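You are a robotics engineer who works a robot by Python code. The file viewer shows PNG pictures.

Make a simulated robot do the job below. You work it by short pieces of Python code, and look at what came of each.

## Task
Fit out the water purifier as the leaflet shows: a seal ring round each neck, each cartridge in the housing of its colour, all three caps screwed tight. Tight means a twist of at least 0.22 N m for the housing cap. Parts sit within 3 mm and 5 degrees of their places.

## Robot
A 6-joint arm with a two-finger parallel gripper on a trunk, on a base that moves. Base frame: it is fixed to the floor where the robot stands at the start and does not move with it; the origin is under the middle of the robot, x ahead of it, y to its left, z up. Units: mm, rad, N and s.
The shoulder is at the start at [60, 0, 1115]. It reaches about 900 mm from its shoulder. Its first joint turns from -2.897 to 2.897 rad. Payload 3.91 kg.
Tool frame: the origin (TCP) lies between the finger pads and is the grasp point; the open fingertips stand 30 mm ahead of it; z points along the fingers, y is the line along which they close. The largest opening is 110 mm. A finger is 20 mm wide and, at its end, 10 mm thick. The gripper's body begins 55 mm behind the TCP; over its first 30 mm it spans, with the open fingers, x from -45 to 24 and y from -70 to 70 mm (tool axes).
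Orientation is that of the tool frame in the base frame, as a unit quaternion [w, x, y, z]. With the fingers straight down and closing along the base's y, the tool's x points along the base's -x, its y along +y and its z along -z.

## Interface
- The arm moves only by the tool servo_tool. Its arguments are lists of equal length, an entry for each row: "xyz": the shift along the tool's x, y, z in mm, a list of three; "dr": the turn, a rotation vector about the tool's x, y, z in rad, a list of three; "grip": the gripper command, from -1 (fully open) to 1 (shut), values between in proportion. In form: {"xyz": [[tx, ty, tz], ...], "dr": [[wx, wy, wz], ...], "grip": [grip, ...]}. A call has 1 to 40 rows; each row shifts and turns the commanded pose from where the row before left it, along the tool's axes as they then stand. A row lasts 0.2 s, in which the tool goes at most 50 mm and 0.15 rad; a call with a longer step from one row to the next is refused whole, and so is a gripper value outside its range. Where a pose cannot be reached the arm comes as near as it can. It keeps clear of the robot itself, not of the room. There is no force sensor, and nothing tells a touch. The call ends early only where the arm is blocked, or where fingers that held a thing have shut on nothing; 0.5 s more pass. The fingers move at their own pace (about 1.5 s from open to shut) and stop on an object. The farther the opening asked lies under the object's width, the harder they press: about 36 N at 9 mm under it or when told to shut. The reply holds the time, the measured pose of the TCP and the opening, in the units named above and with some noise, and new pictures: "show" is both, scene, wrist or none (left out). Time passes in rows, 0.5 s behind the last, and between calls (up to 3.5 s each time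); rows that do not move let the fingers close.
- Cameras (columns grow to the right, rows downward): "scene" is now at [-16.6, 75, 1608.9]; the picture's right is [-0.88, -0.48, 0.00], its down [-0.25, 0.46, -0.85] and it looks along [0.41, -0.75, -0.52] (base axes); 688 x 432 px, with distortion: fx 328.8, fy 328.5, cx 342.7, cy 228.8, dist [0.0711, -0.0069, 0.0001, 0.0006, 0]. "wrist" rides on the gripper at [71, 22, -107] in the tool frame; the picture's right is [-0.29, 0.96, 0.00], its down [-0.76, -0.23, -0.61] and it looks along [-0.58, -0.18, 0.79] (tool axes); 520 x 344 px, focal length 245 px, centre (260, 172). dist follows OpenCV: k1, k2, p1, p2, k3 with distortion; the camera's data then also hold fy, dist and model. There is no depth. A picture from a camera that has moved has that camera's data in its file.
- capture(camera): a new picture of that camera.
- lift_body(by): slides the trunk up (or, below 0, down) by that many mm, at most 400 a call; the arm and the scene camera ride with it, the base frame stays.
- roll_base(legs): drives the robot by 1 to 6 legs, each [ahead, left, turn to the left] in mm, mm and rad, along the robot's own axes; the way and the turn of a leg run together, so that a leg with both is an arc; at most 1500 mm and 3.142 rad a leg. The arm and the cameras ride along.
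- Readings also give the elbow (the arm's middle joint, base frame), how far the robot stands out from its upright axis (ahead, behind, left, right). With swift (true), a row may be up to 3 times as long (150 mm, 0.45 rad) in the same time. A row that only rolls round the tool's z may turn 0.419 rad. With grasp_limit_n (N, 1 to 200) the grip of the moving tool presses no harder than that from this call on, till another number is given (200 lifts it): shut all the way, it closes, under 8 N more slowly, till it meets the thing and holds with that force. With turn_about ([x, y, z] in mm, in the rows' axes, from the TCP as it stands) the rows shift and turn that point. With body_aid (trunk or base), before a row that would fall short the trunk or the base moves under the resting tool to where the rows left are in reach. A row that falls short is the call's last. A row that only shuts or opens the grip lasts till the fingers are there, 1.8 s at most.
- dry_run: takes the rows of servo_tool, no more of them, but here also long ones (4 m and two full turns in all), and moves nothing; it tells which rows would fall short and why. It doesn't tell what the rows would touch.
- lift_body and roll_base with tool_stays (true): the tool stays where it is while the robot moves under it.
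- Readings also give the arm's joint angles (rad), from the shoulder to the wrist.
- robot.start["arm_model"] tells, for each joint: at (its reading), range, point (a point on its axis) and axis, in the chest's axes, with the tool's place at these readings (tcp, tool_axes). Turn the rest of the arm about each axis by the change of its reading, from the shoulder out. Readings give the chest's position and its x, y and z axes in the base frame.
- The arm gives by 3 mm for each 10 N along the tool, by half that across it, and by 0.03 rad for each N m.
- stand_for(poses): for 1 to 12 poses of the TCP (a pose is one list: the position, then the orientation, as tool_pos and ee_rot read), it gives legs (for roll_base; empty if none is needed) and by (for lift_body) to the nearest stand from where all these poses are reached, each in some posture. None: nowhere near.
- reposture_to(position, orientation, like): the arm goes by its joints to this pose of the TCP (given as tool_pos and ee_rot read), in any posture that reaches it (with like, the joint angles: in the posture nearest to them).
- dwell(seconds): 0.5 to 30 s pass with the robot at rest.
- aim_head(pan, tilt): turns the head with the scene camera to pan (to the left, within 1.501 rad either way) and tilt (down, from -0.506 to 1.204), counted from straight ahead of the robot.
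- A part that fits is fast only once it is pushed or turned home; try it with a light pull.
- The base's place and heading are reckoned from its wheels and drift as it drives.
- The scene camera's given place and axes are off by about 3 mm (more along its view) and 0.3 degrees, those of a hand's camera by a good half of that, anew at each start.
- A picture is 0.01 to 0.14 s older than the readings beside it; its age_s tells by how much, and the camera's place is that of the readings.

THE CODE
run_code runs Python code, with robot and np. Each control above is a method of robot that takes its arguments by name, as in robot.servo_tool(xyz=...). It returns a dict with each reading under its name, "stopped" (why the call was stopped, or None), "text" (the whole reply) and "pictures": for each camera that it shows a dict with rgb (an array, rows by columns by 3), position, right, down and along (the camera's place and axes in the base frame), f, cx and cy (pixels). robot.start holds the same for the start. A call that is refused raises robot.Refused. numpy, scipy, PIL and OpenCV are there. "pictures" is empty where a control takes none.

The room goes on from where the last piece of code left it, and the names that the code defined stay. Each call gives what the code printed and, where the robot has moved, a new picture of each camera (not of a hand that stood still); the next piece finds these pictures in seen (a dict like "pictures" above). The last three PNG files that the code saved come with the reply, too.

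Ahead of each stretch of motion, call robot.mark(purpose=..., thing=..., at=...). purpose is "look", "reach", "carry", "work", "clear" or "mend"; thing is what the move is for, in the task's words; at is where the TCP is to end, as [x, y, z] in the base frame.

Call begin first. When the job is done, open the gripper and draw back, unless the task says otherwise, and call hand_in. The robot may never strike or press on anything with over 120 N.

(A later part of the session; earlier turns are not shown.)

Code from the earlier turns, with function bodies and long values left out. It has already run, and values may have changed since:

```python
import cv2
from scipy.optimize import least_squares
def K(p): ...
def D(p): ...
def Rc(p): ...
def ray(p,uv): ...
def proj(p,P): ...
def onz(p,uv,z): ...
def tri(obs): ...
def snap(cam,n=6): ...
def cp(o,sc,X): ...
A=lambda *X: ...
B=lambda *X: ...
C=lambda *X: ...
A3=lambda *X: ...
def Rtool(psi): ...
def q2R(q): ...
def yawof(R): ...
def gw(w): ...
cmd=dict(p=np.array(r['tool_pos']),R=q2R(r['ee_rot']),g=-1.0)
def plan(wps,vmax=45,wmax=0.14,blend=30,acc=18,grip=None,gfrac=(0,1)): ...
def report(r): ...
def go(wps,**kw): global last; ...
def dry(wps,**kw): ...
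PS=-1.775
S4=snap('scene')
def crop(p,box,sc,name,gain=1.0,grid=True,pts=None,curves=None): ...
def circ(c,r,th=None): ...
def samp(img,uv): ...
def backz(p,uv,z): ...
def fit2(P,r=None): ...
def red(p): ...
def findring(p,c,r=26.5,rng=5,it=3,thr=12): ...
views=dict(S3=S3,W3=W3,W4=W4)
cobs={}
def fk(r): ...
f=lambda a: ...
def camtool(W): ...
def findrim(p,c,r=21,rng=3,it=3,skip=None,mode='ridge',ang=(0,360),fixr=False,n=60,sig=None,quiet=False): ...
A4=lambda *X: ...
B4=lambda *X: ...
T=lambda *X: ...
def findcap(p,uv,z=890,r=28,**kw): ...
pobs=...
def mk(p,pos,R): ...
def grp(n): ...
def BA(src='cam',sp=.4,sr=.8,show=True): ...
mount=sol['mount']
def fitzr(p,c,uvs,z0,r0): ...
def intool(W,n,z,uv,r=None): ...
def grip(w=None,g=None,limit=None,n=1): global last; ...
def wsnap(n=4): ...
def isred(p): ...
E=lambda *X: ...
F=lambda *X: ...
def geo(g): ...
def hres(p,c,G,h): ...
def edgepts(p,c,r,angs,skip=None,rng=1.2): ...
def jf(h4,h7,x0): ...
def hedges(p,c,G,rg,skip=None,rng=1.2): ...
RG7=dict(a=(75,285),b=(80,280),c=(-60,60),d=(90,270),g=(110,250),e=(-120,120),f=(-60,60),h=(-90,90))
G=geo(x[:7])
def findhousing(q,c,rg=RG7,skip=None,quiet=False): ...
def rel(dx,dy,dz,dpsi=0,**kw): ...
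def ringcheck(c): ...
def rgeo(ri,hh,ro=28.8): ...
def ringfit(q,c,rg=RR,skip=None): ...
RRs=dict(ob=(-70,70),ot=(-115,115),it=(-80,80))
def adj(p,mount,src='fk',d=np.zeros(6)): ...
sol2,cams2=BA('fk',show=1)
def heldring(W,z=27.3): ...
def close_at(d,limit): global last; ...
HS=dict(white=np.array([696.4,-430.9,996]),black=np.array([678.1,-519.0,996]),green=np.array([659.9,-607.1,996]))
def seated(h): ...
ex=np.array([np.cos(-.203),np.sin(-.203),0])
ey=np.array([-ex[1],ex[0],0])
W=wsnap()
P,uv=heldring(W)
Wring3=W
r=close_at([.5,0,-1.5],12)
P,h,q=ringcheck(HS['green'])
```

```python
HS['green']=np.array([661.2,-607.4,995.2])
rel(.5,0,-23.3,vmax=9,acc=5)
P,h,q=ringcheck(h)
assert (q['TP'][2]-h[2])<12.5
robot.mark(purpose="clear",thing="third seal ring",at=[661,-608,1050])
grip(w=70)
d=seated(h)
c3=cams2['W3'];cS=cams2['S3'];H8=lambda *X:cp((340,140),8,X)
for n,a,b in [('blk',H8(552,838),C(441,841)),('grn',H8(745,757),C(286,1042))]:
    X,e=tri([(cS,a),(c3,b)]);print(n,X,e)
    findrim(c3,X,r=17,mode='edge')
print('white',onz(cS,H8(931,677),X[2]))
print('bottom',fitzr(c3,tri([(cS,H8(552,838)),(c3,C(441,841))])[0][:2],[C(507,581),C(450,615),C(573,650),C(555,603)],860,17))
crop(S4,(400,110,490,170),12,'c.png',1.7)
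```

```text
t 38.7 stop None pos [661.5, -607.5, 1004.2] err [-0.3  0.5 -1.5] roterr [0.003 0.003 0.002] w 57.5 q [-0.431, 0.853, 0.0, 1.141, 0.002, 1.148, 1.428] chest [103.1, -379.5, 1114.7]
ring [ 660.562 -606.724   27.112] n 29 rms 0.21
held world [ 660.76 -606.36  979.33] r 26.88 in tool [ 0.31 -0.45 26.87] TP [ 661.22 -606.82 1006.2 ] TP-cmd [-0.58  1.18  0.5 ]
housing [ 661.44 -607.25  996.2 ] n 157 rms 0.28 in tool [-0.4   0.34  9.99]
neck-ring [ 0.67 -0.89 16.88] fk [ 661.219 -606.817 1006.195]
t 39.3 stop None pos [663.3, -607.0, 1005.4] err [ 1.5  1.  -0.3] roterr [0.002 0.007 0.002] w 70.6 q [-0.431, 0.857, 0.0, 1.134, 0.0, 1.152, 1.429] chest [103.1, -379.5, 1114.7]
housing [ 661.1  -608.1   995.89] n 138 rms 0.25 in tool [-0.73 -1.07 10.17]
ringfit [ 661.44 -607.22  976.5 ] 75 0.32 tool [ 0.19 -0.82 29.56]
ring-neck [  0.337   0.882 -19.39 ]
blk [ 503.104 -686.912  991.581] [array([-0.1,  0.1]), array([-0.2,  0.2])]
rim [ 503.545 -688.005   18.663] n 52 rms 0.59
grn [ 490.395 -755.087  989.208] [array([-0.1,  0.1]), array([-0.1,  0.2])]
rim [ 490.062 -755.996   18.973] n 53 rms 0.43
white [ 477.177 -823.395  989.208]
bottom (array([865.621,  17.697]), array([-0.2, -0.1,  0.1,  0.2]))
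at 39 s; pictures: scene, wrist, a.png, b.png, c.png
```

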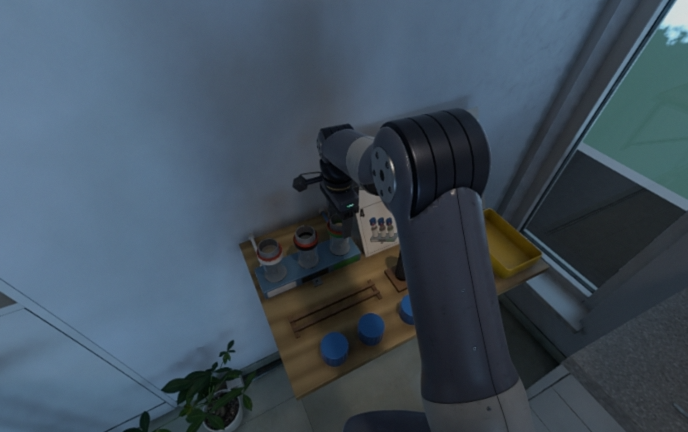

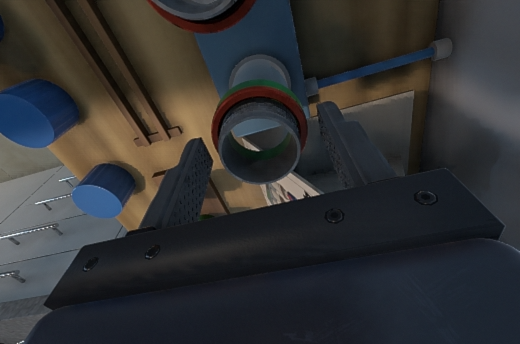

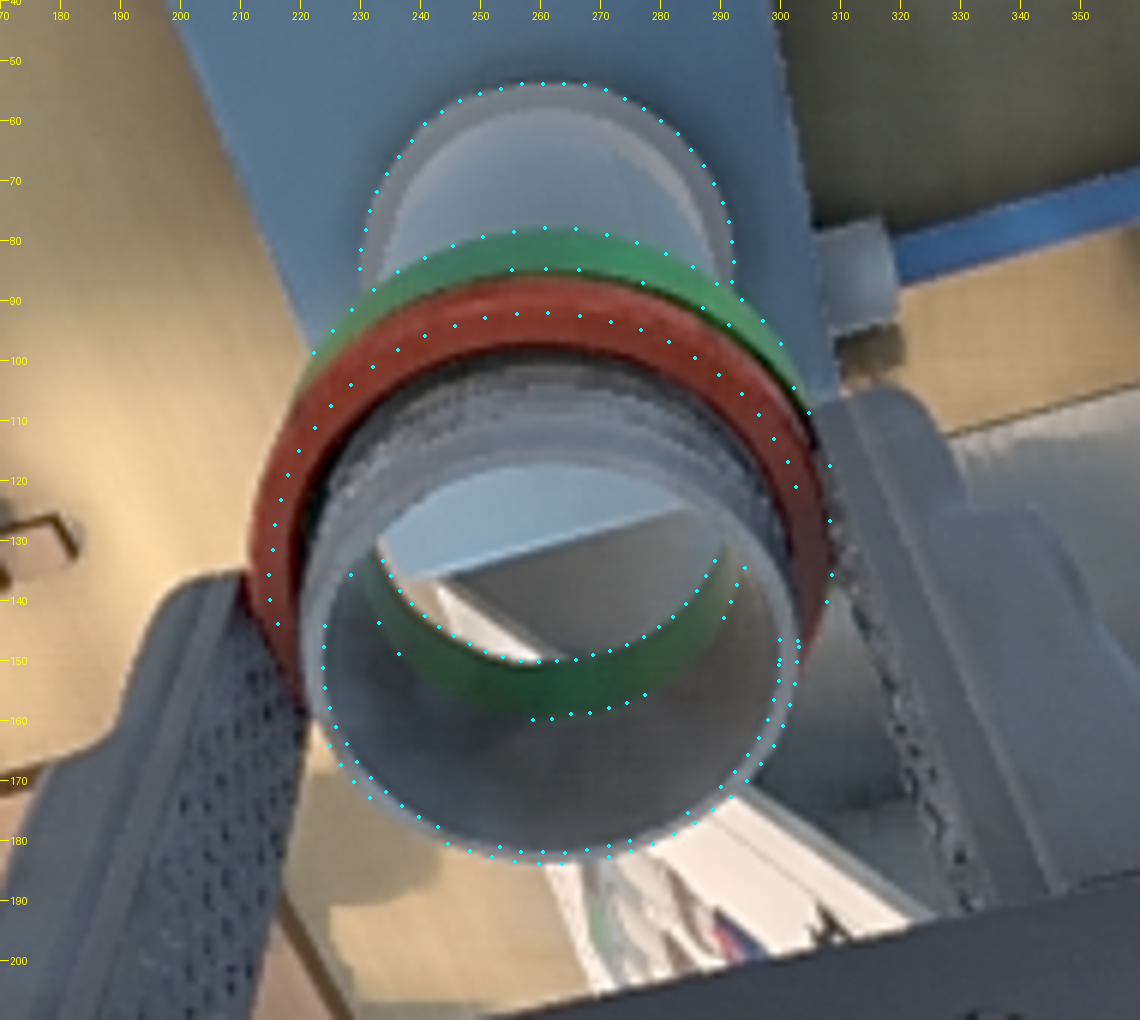

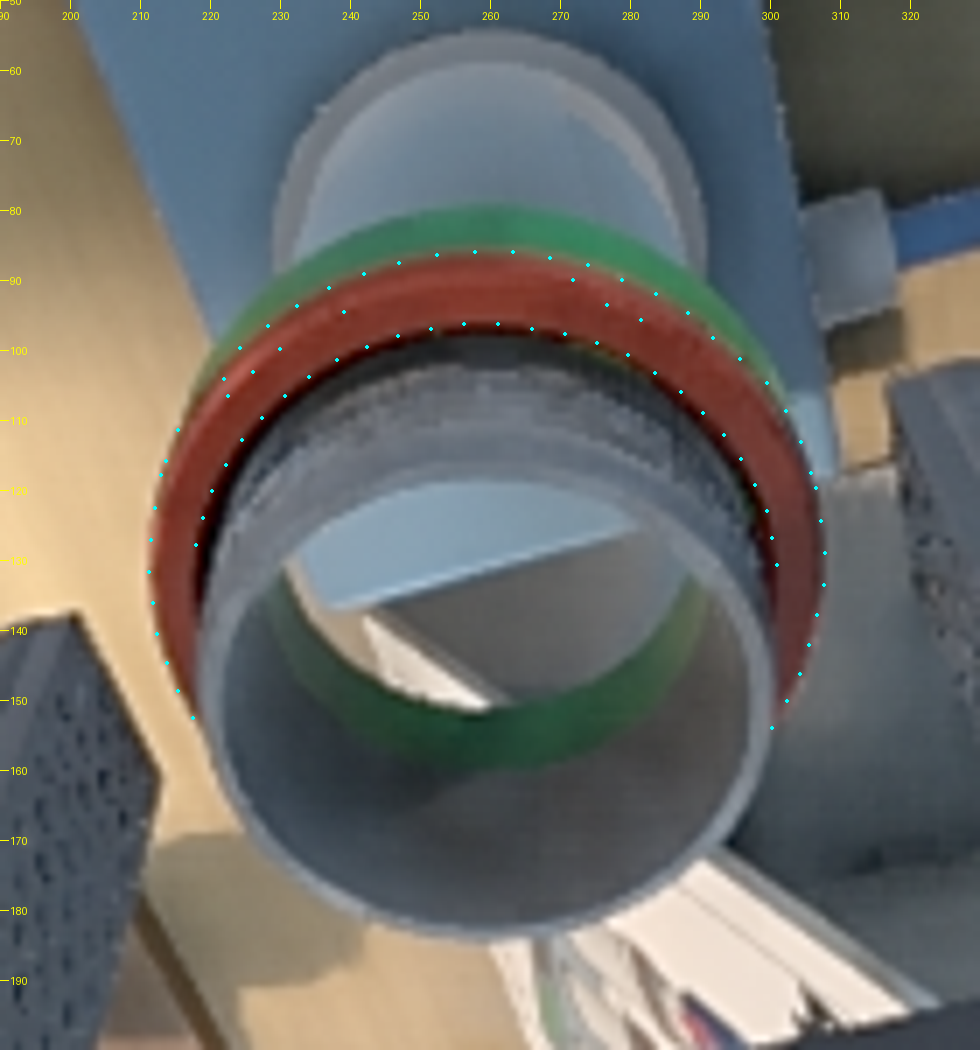

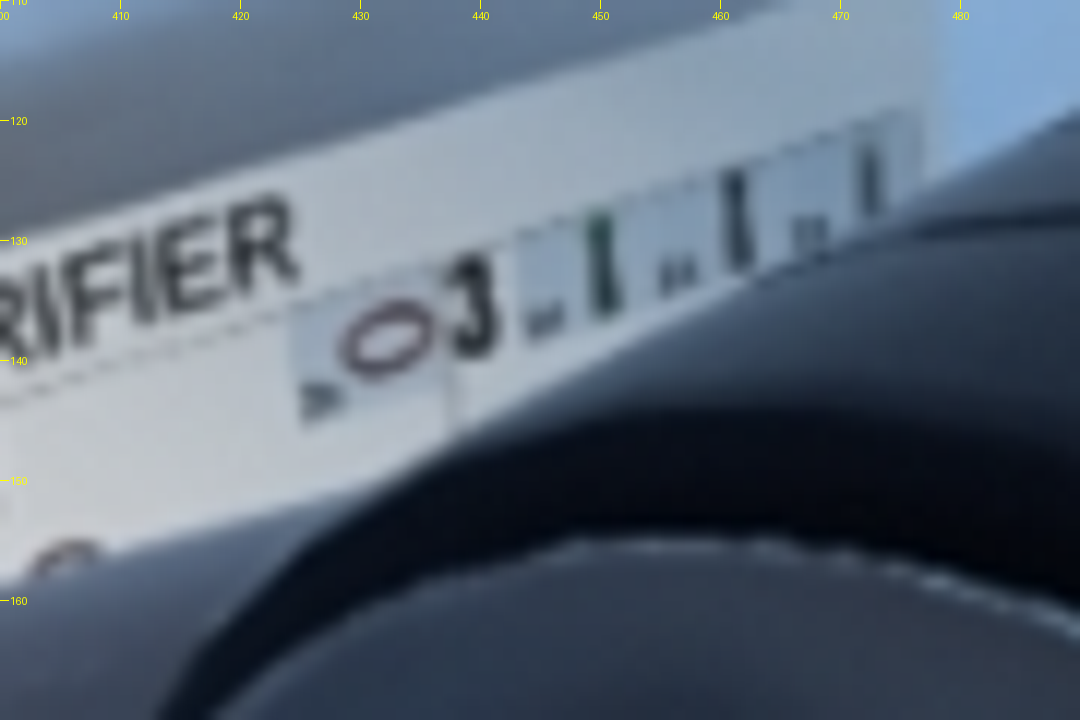

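```python
robot.mark(purpose="reach",thing="black cartridge",at=[503,-688,1006])
go([(661.5,-608,1062,PS),(502.7,-688.3,1062,PS),(502.7,-688.3,1036,PS)],blend=[26,22],grip=gw(56),gfrac=(.3,1))
Wc=wsnap();q=adj(Wc,mount)
uv=findrim(q,(503,-688,990),r=18.3,mode='edge',rng=4)
crop(255*(np.clip(q['rgb']/200,0,1))**.7,(0,0,520,344),3,'a.png',1,pts=uv)
crop(255*(np.clip(q['rgb']/200,0,1))**.6,(190,40,350,220),7,'b.png',1)
```

```text
t 41.4 stop None pos [501.0, -687.0, 1037.2] err [-1.7  1.3  1.2] roterr [0.002 0.007 0.002] w 55.1 q [-0.138, 0.567, 0.0, 1.534, -0.003, 1.045, 1.138] chest [102.0, -379.4, 1115.0]
rim [ 502.842 -687.966   18.715] n 47 rms 0.2
at 41 s; pictures: scene, wrist, a.png, b.png
```

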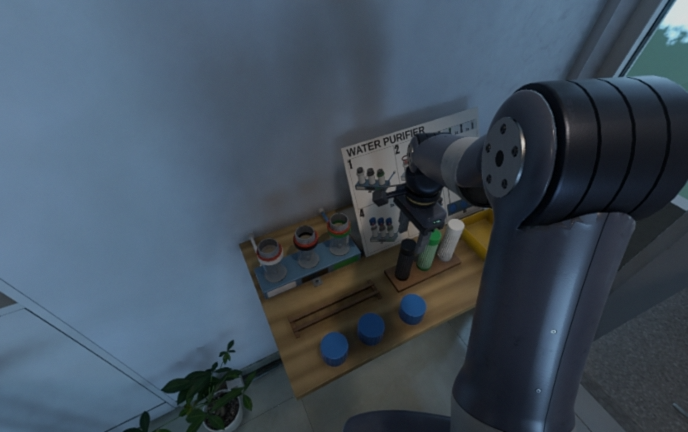

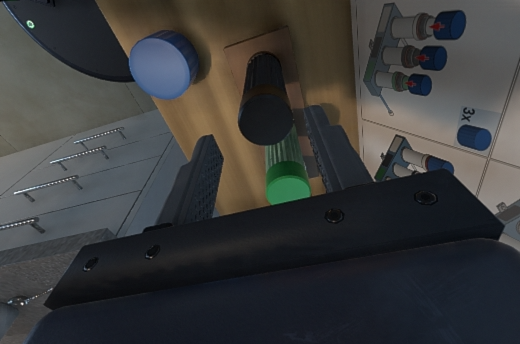

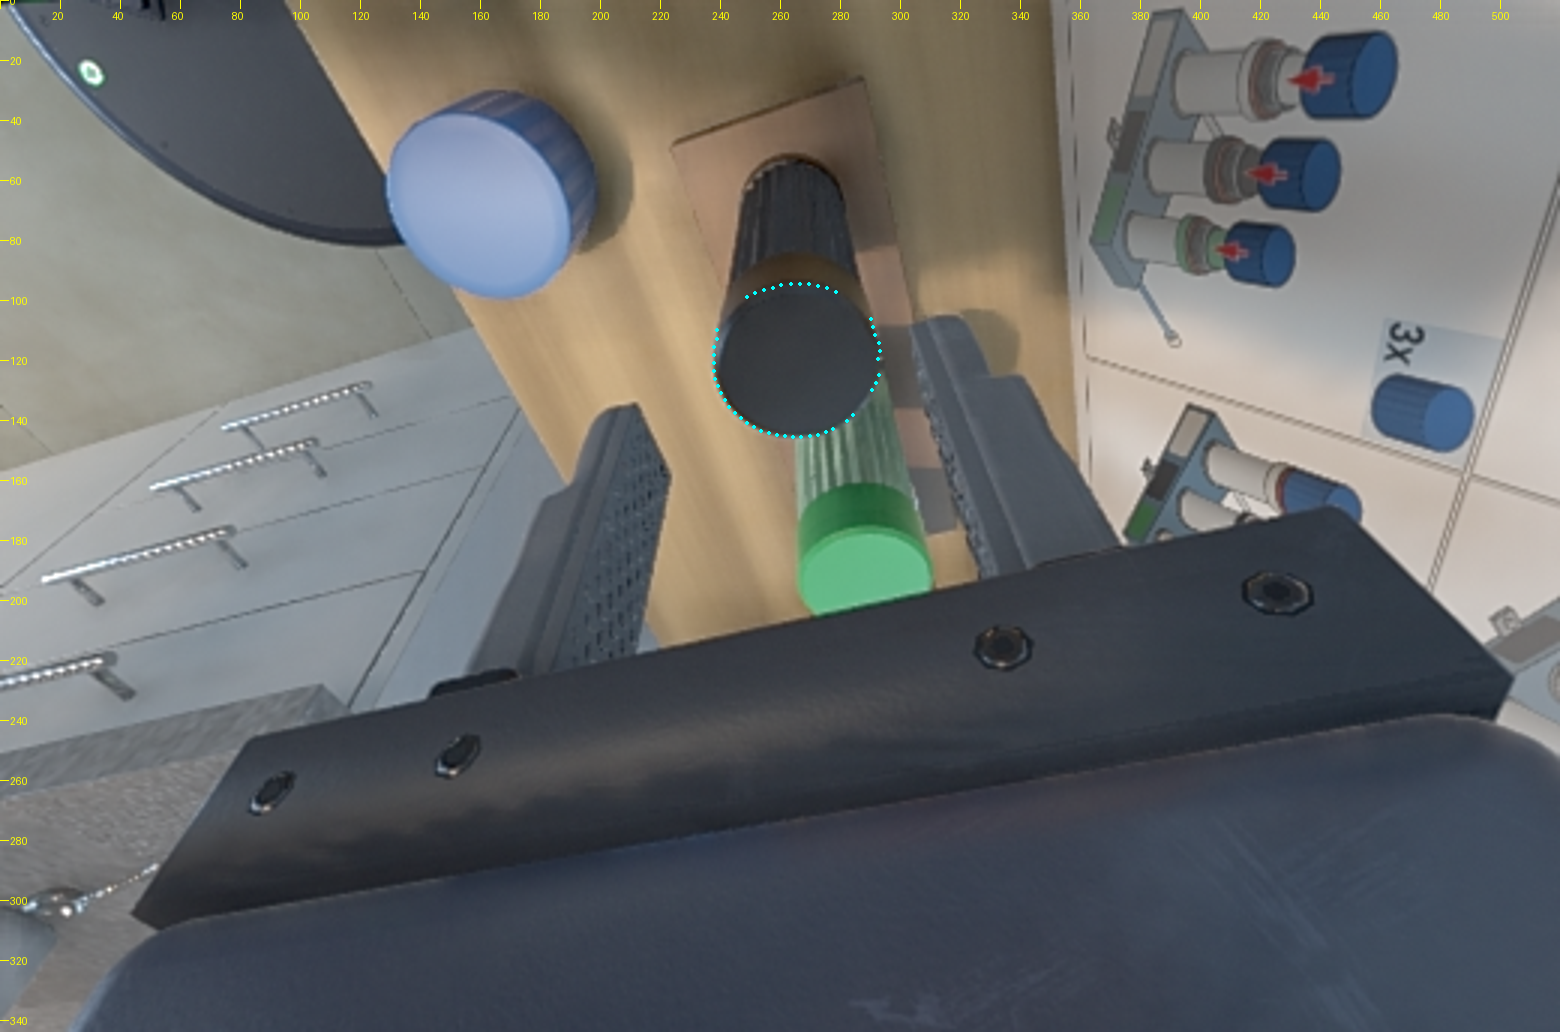

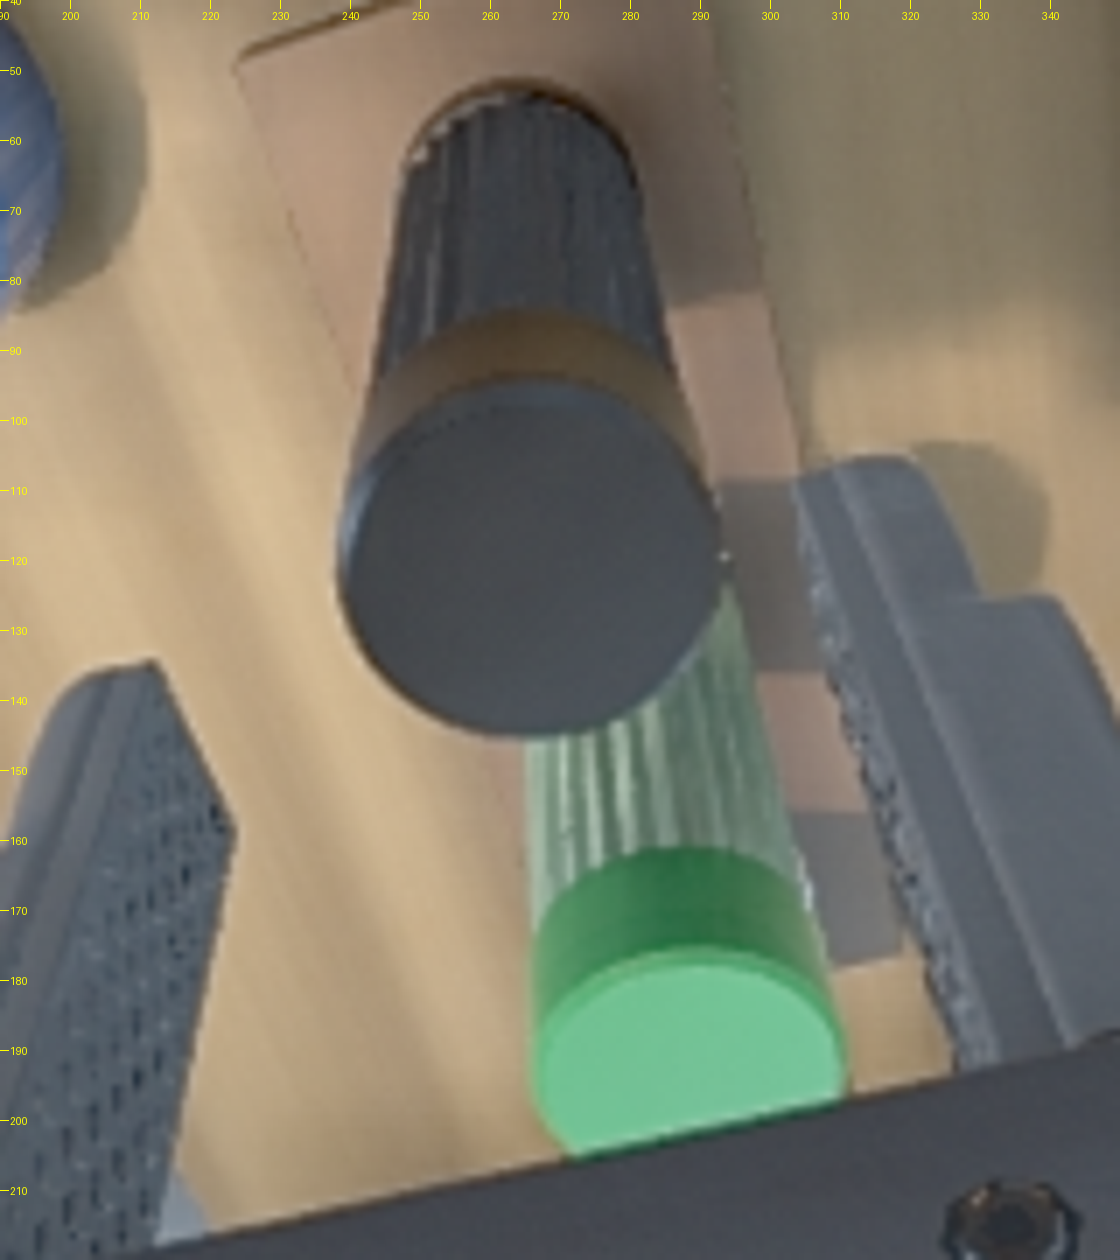

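```python
Gc=lambda *X:cp((190,40),7,X)
views['Wc']=Wc;views['Wr3']=Wring3
cobs['Wc','cartb']=uv
cobs['Wc','cartg']=findrim(q,(489,-756.5,990),r=18.6,mode='edge',rng=2.5,skip=lambda a:a[1]>203-.2*(a[0]-271))
cobs['Wc','cap3']=findrim(q,(*sol2['cap3'],891),r=28.8,mode='edge',rng=3)
q3=adj(Wring3,mount)
cobs['Wr3','cap2']=findrim(q3,(*sol2['cap2'],891),r=28.8,mode='edge',rng=3) if False else cobs['W4','cap2'];del cobs['Wr3','cap2']
cobs['Wr3','cap3']=findrim(q3,(*sol2['cap3'],891),r=28.8,mode='edge',rng=3)
cobs['W3','cartb']=findrim(c3,(503.3,-688,990),r=18.6,mode='edge');cobs['W3','cartg']=findrim(c3,(490,-756,990),r=18.6,mode='edge')
pobs['plate']['Wc']=T(865,82);pobs['plate2']['Wc']=Gc(233,66)
sol3,cams3=BA('fk')
qc=cams3['Wc']
print('bottom',fitzr(qc,sol3['cartb'],[Gc(520,75),Gc(400,180),Gc(637,175),Gc(445,103),Gc(595,105)],860,18))
print('head low',fitzr(qc,sol3['cartb'],[Gc(525,308),Gc(380,390),Gc(670,390),Gc(440,333),Gc(610,333)],970,18))
print(q['TP'],cmd['p'])
```

```text
rim [ 488.749 -753.761   17.988] n 29 rms 0.39
rim [ 416.313 -634.417   28.792] n 52 rms 0.21
rim [ 417.808 -633.422   26.486] n 60 rms 2.08
rim [ 503.612 -688.84    18.737] n 53 rms 0.61
rim [ 490.071 -755.435   18.928] n 52 rms 0.41
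fk cost 308.0851430592651
mount [-0.93 -1.09  3.23 -0.72  0.81  2.93] +- [0.3 0.3 1.  1.6 1.4 1.8]
scene [-1.15  4.26  2.94  1.53 -0.22  1.46] +- [2.7 3.3 2.9 4.  3.6 3.3]
fing [29.27  9.07] +- [1.  0.2]
W3 [-0.79  0.74 -0.14  0.92  0.54 -0.42] +- [0.5 0.6 0.4 1.  0.9 0.8]
W4 [ 0.1  -0.45  0.15 -0.59 -0.24  0.38] +- [0.3 0.3 0.3 0.9 0.8 0.8]
W5 [-0.28 -0.27 -0.79  0.31 -0.18 -0.27] +- [0.3 0.3 0.4 0.8 0.8 0.8]
W6 [-0.11  0.06 -0.23  0.16 -0.07  0.  ] +- [0.3 0.3 0.4 0.8 0.8 0.8]
Wc [ 0.18 -0.91  0.07 -0.15 -0.17  0.2 ] +- [0.4 0.5 0.3 0.8 0.8 0.8]
Wr3 [ 2.1   1.4   2.39 -0.61  1.03 -0.11] +- [0.9 0.8 0.8 0.9 1.2 0.8]
gcap [891.43  28.6 ] +- [1.3 0.1]
gcart [988.11  18.82] +- [1.5 0.1]
gneck [996.14  21.63] +- [1.2 0.1]
gring [864.92  26.51] +- [1.2 0.1]
black [ 678.81 -519.8 ] +- [0.5 0.6]
cap1 [ 455.83 -433.44] +- [0.6 0.4]
cap2 [ 440.51 -525.87] +- [0.6 0.6]
cap3 [ 416.16 -634.96] +- [0.5 0.6]
cartb [ 502.53 -689.82] +- [0.4 0.8]
cartg [ 488.32 -756.85] +- [0.6 1.1]
green [ 660.37 -607.84] +- [0.5 0.6]
ring1 [ 558.15 -429.78] +- [0.3 0.4]
ring2 [ 542.59 -503.28] +- [0.3 0.4]
ring3 [ 527.21 -576.59] +- [0.4 0.5]
white [ 697.35 -432.05] +- [0.6 0.6]
bolt [ 627.65 -509.39  853.73] +- [0.7 0.9 2.5]
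shelfFL [ 435.14 -317.72  846.43] +- [1.8 0.7 2.8]
plate [ 542.58 -666.21  857.64] +- [0.6 0.9 2.1]
plate2 [ 474.44 -651.61  859.52] +- [0.6 0.8 1.9]
lug1 [ 620.96 -495.37  850.51] +- [0.7 0.8 2.7]
lug2 [ 615.11 -518.49  852.28] +- [0.7 1.  2.7]
railA [ 578.64 -394.48  849.61] +- [0.7 1.1 7.9]
railB [ 553.8  -388.22  859.54] +- [1.1 0.8 6. ]
footA [ 595.53 -397.73  852.07] +- [0.5 1.2 7.8]
footB [ 538.04 -384.56  856.07] +- [1.4 0.6 5.4]
leaf [ 608.94 -660.19  851.3 ] +- [2.2 2.5 6.3]
basec [ 615.7  -644.32  877.36] +- [2.4 2.3 6. ]
shelfc [ 877.87 -410.41  841.62] +- [4.5 1.2 5.7]
bottom (array([860.687,  18.826]), array([ 0.1, -0.1,  0.1, -0.1, -0.1]))
head low (array([964.825,  17.874]), array([ 0.1,  0.2, -0.1, -0. , -0.2]))
[ 500.307 -686.474 1037.433] [ 502.7 -688.3 1036. ]
at 41 s; pictures: none, as the robot has not moved
```

```python
del cobs['Wr3','cap3'];del views['Wr3'];del cobs['Wc','cartg']
sol3,cams3=BA('fk',show=False);print({k:sol3[k].round(2) for k in['mount','gcart','cartb','cartg','gcap','cap3']})
rel(1.5,-1.2,-32.3,vmax=25,acc=12)
RC=18.78
def carttop(q,c,name='cart',skip=None,rng=3.5):
    uv=findrim(q,c,r=RC,mode='edge',rng=rng,skip=skip,quiet=True);a,e=fit2(backz(q,uv,c[2]))
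    z=q['position'][2]-(q['position'][2]-c[2])*RC/a[2];a,e=fit2(backz(q,uv,z));P=np.r_[a[:2],z]
    print(name,P.round(2),len(uv),e.std().round(2),'in tool',(q['TR'].T@(P-q['TP'])).round(2),'TP',q['TP'].round(2),'TP-cmd',(q['TP']-q['cp']).round(2));return P,uv
W=wsnap();q=adj(W,mount);P,uv=carttop(q,(502.7,-688.5,989))
def show(q,box=(170,30,360,210),sc=6,name='a.png',**kw): crop(255*(np.clip(q['rgb']/200,0,1))**.6,box,sc,name,1,**kw)
show(q,pts=uv)
```

```text
fk cost 65.52510306741684
{'mount': array([-1.31, -1.49,  3.02, -2.74,  3.38,  1.93]), 'gcart': array([989.42,  18.73]), 'cartb': array([ 503.02, -688.56]), 'cartg': array([ 489.33, -755.38]), 'gcap': array([892.24,  28.71]), 'cap3': array([ 417.02, -634.04])}
t 42.6 stop None pos [504.9, -688.3, 1005.9] err [0.7 1.2 2.2] roterr [0.001 0.006 0.002] w 55.1 q [-0.138, 0.63, 0.0, 1.55, -0.005, 0.965, 1.138] chest [102.1, -379.4, 1115.0]
cart [ 502.65 -688.71  988.92] 45 0.13 in tool [ 0.24 -0.66 16.04] TP [ 503.35 -689.04 1004.96] TP-cmd [-0.85  0.46  1.26]
at 43 s; pictures: scene, wrist, a.png
```

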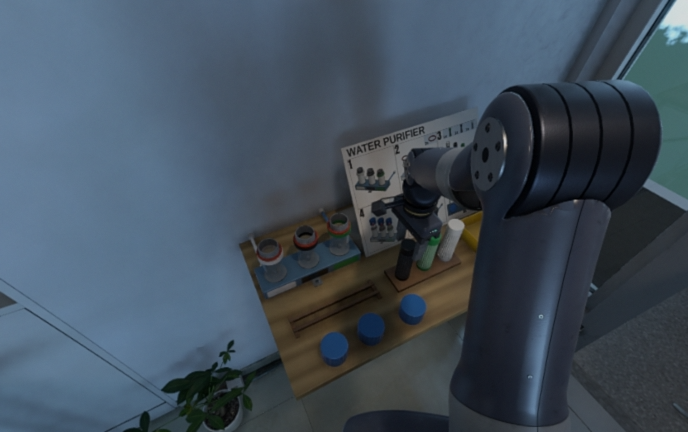

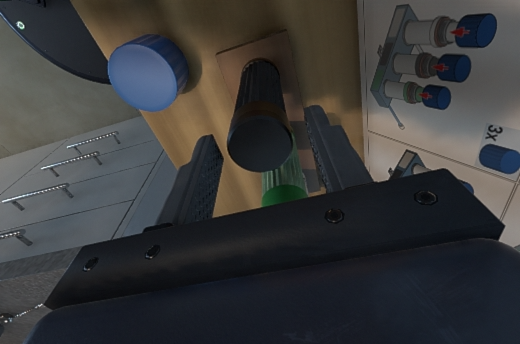

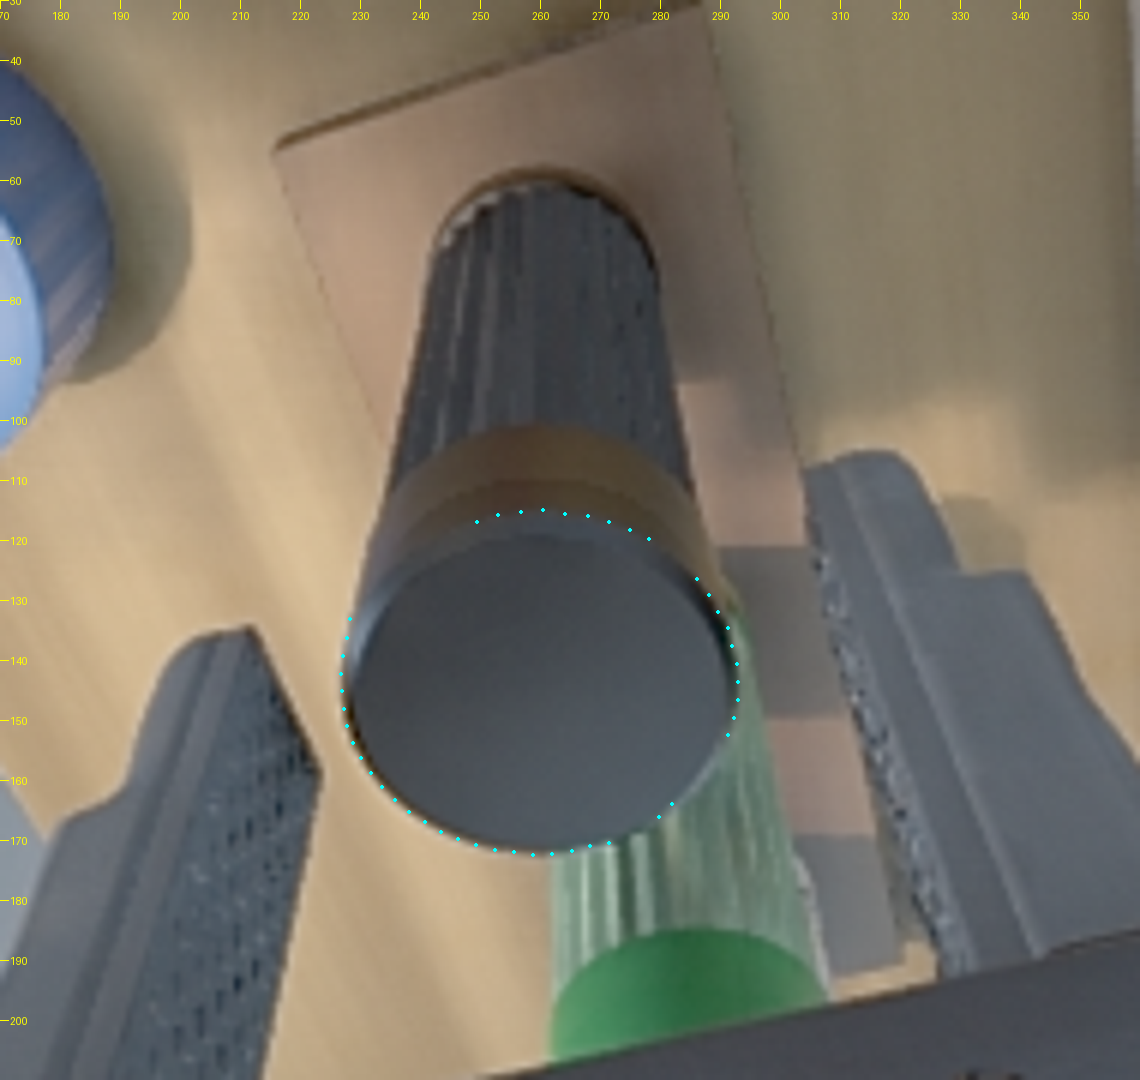

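```python
def cartbot(q,c,rng=2.5):
    c=np.array(c,float)
    for i in range(4):
        az=np.degrees(np.arctan2(*(q['position'][:2]-c[:2])[::-1]))
        uv=edgepts(q,c,RC,az+np.arange(-70,71,5),rng=rng if i<2 else 1.2);a,e=fit2(backz(q,uv,c[2]),RC) if False else (None,None)
        Pp=backz(q,uv,c[2]);o=least_squares(lambda a:np.hypot(*(Pp[:,:2]-a).T)-RC,c[:2],loss='soft_l1',f_scale=.3);c[:2]=o.x
    print('bottom',c.round(2),len(uv),o.fun.std().round(2),'in tool',(q['TR'].T@(c-q['TP'])).round(2));return c,uv
b,ub=cartbot(q,(502.7,-688.6,859.5))
r=grip(g=1,limit=25)
assert 33<r['gripper_width']<40
robot.mark(purpose="carry",thing="black cartridge into the black housing",at=[679,-519,1034])
go([(504.2,-689.5,1178,PS),(679.5,-520,1172,PS),(679.5,-520,1149,PS)],blend=[65,18])
def cartcheck(hn,zt=16.,rg=None):
    W=wsnap();q=adj(W,mount)
    P,uv=carttop(q,q['TP']+q['TR']@[0,-.5,zt]);b,ub=cartbot(q,P+[0,0,-129.5])
    hull=cv2.convexHull(np.vstack([proj(q,circ(P,RC+1.5)),proj(q,circ(b,RC+2))]).astype(np.float32));sr=isred(q)
    sk=lambda a:cv2.pointPolygonTest(hull,(float(a[0]),float(a[1])),False)>=0
    return W,q,P,b,np.vstack([uv,ub]),sk
W,q,P,b,uv,sk=cartcheck('black')
h=HS['black'];print('map',h-b)
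show(q,(200,5,320,125),9,'a.png');show(q,(200,5,320,125),9,'b.png',pts=uv,curves=[proj(q,circ(h+[0,0,z],r_)) for z,r_ in [(0,22.7),(0,20.7),(-16.5,28.8),(-35,29.6)]])
crop(snap('scene'),(240,130,400,290),7,'c.png',1.7)
```

```text
bottom [ 502.5  -689.52  859.5 ] 29 0.15 in tool [ -0.12   0.11 145.46]
t 44.0 stop None pos [503.7, -689.5, 1005.3] err [-0.5  0.   1.6] roterr [ 0.001 -0.004  0.003] w 37.1 q [-0.134, 0.625, 0.0, 1.555, 0.003, 0.958, 1.127] chest [102.0, -379.3, 1115.0]
t 46.9 stop None pos [681.2, -517.5, 1148.1] err [ 1.7  2.5 -0.9] roterr [ 0.001 -0.002  0.003] w 37.1 q [-0.599, 0.695, 0.0, 0.967, 0.002, 1.477, 1.595] chest [102.5, -378.9, 1115.0]
cart [ 678.45 -514.93 1132.56] 36 0.44 in tool [ 1.23 -0.31 15.63] TP [ 678.49 -516.17 1148.19] TP-cmd [-1.01  3.83 -0.81]
bottom [ 677.86 -512.64 1003.06] 21 0.48 in tool [  3.5   -1.49 145.12]
map [ 1.538 -6.657 -7.755]
at 47 s; pictures: scene, wrist, a.png, b.png, c.png
```

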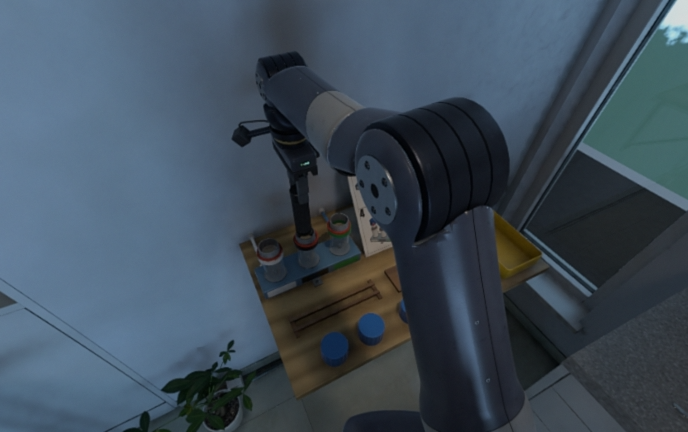

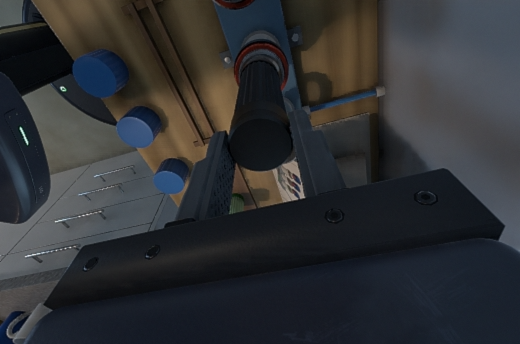

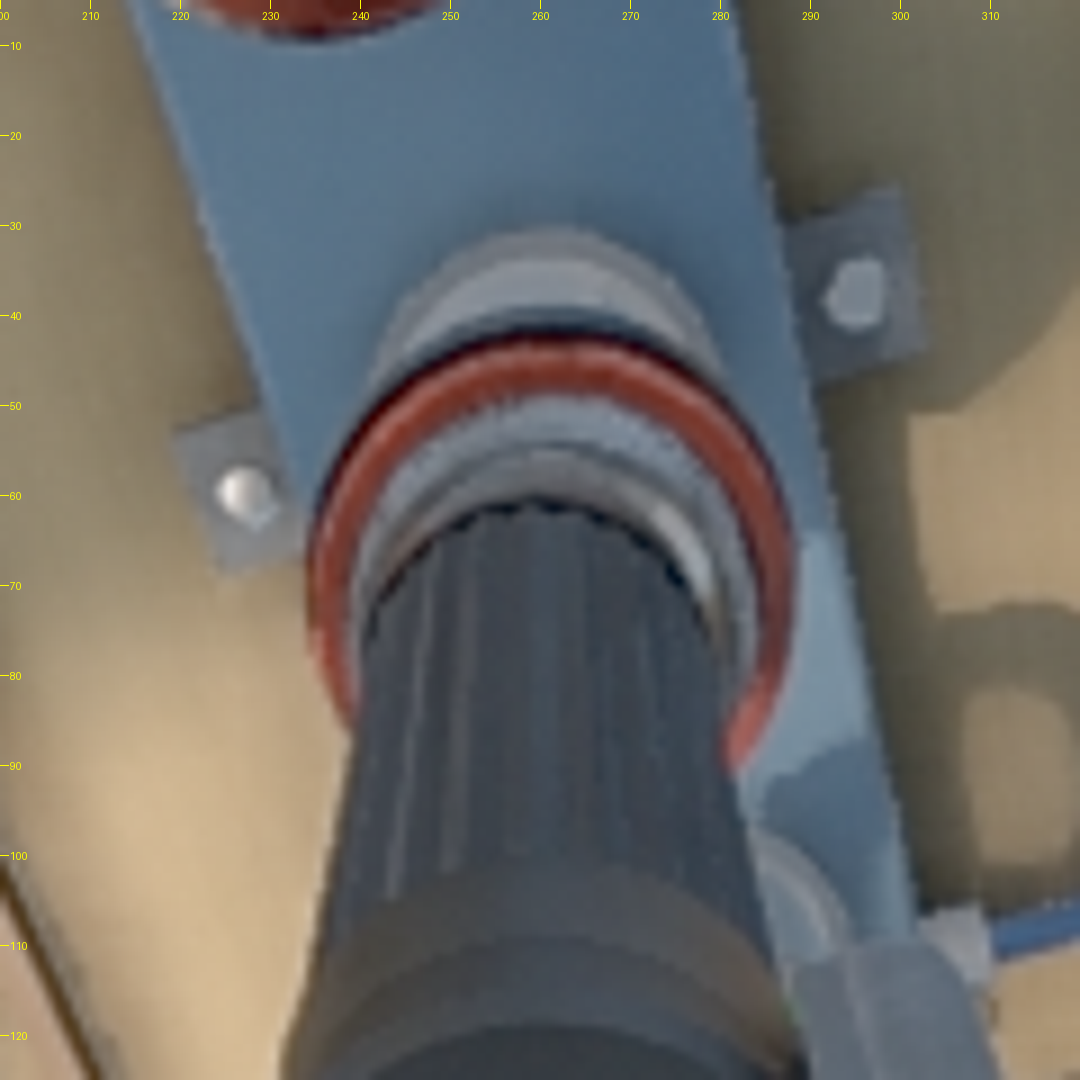

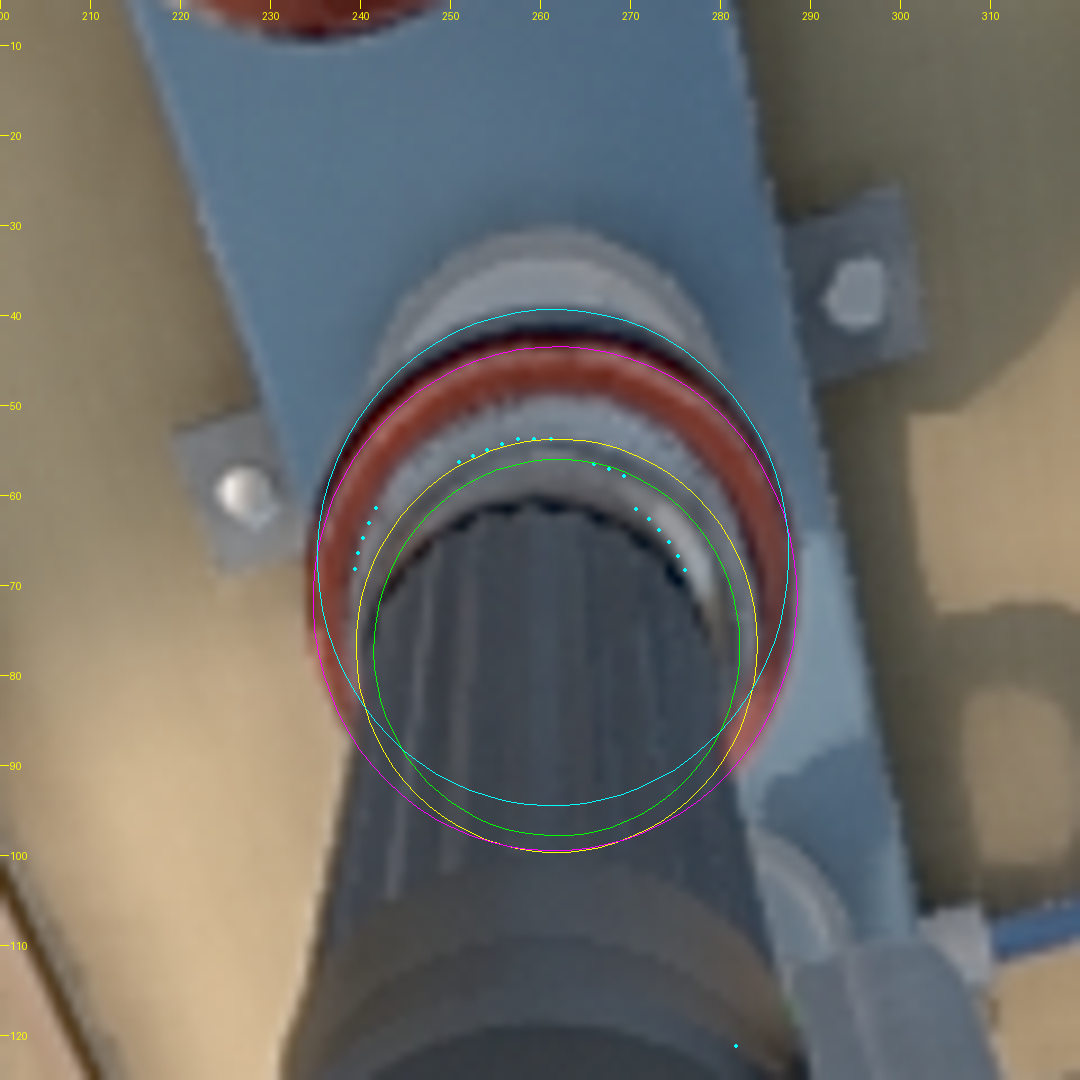

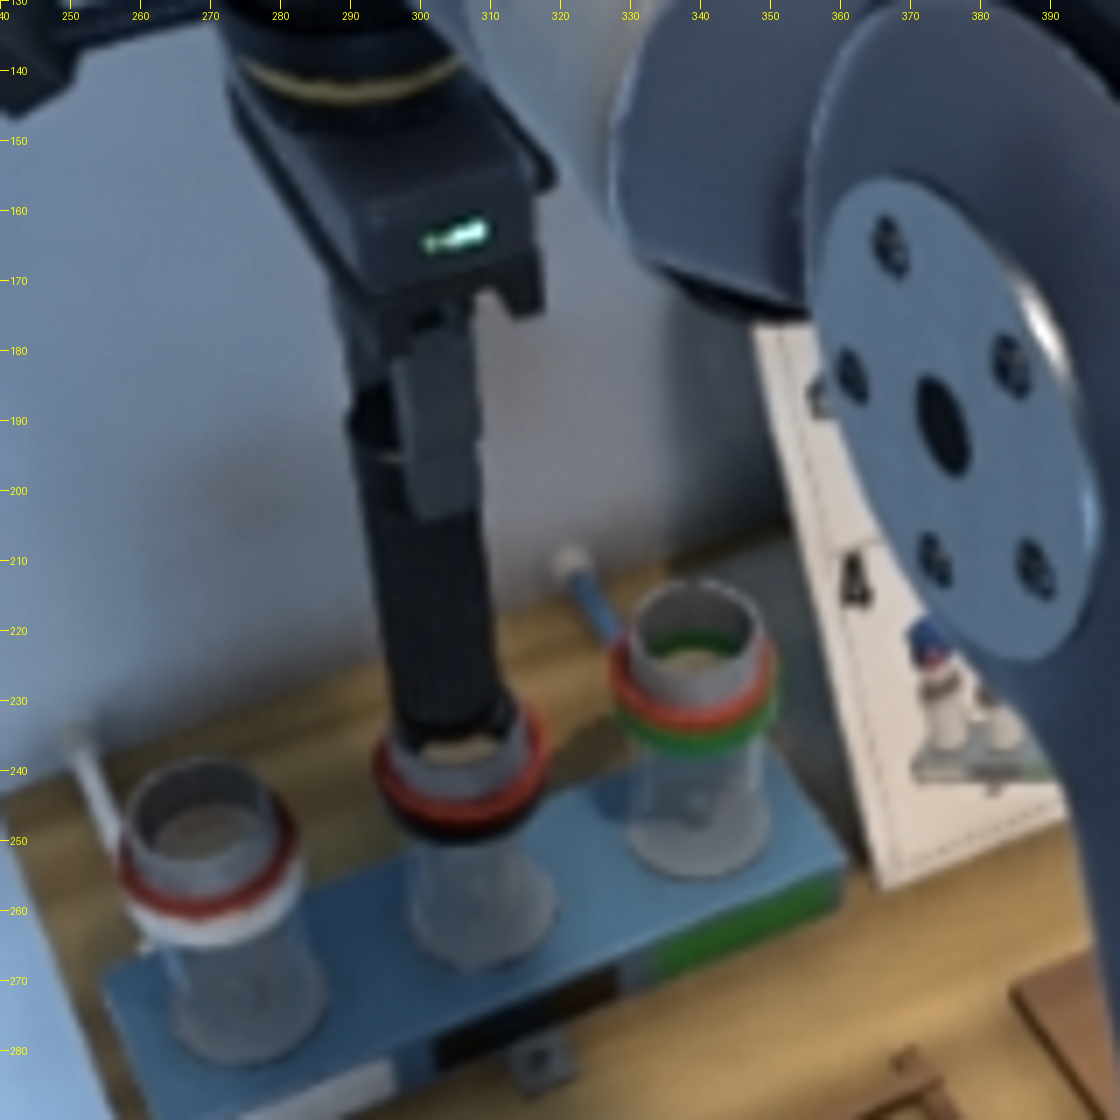

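```python
RGc=dict(a=(-90,90),b=(-100,100),f=(-70,70),h=(-70,70))
def cartcheck(hn,bt,box=(200,5,320,125),sc=9):
    W=wsnap();q=adj(W,mount);b=q['TP']+q['TR']@np.array(bt)
    h=HS[hn].copy()
    for i in range(3):
        e=hedges(q,h,G,RGc,rng=1.1)
        o=least_squares(lambda x:hres(q,np.r_[x,h[2]],G,e),h[:2],loss='soft_l1',f_scale=.3);h[:2]=o.x
    print('TP',q['TP'].round(2),'TP-cmd',(q['TP']-cmd['p']).round(2),'seen h',h.round(2),len(o.fun),o.fun.std().round(2),'h-b',(h-b).round(2),'map-b',(HS[hn]-b).round(2))
    az=np.arctan2(*(q['position'][:2]-h[:2])[::-1]);th=az+np.linspace(-1.6,1.6,40)
    show(q,box,sc,'a.png');show(q,box,sc,'b.png',curves=[proj(q,circ(h,22.7,th)),proj(q,circ(b,RC,th))])
    return h-b,q
BT=(-.1,-.4,145.4)
rel(1.0,-1.8,-5)
d,q=cartcheck('black',BT)
```

```text
t 47.5 stop None pos [680.9, -519.3, 1143.2] err [ 0.4  2.5 -0.8] roterr [ 0.001 -0.002  0.003] w 37.1 q [-0.592, 0.698, 0.0, 0.976, 0.0, 1.466, 1.59] chest [103.0, -379.3, 1114.9]
TP [ 678.2  -520.75 1143.48] TP-cmd [-2.3   1.05 -0.52] seen h [ 679.34 -519.86  995.3 ] 89 0.38 h-b [ 1.49  0.89 -2.78] map-b [ 1.55  1.46 -2.78]
at 48 s; pictures: scene, wrist, a.png, b.png
```

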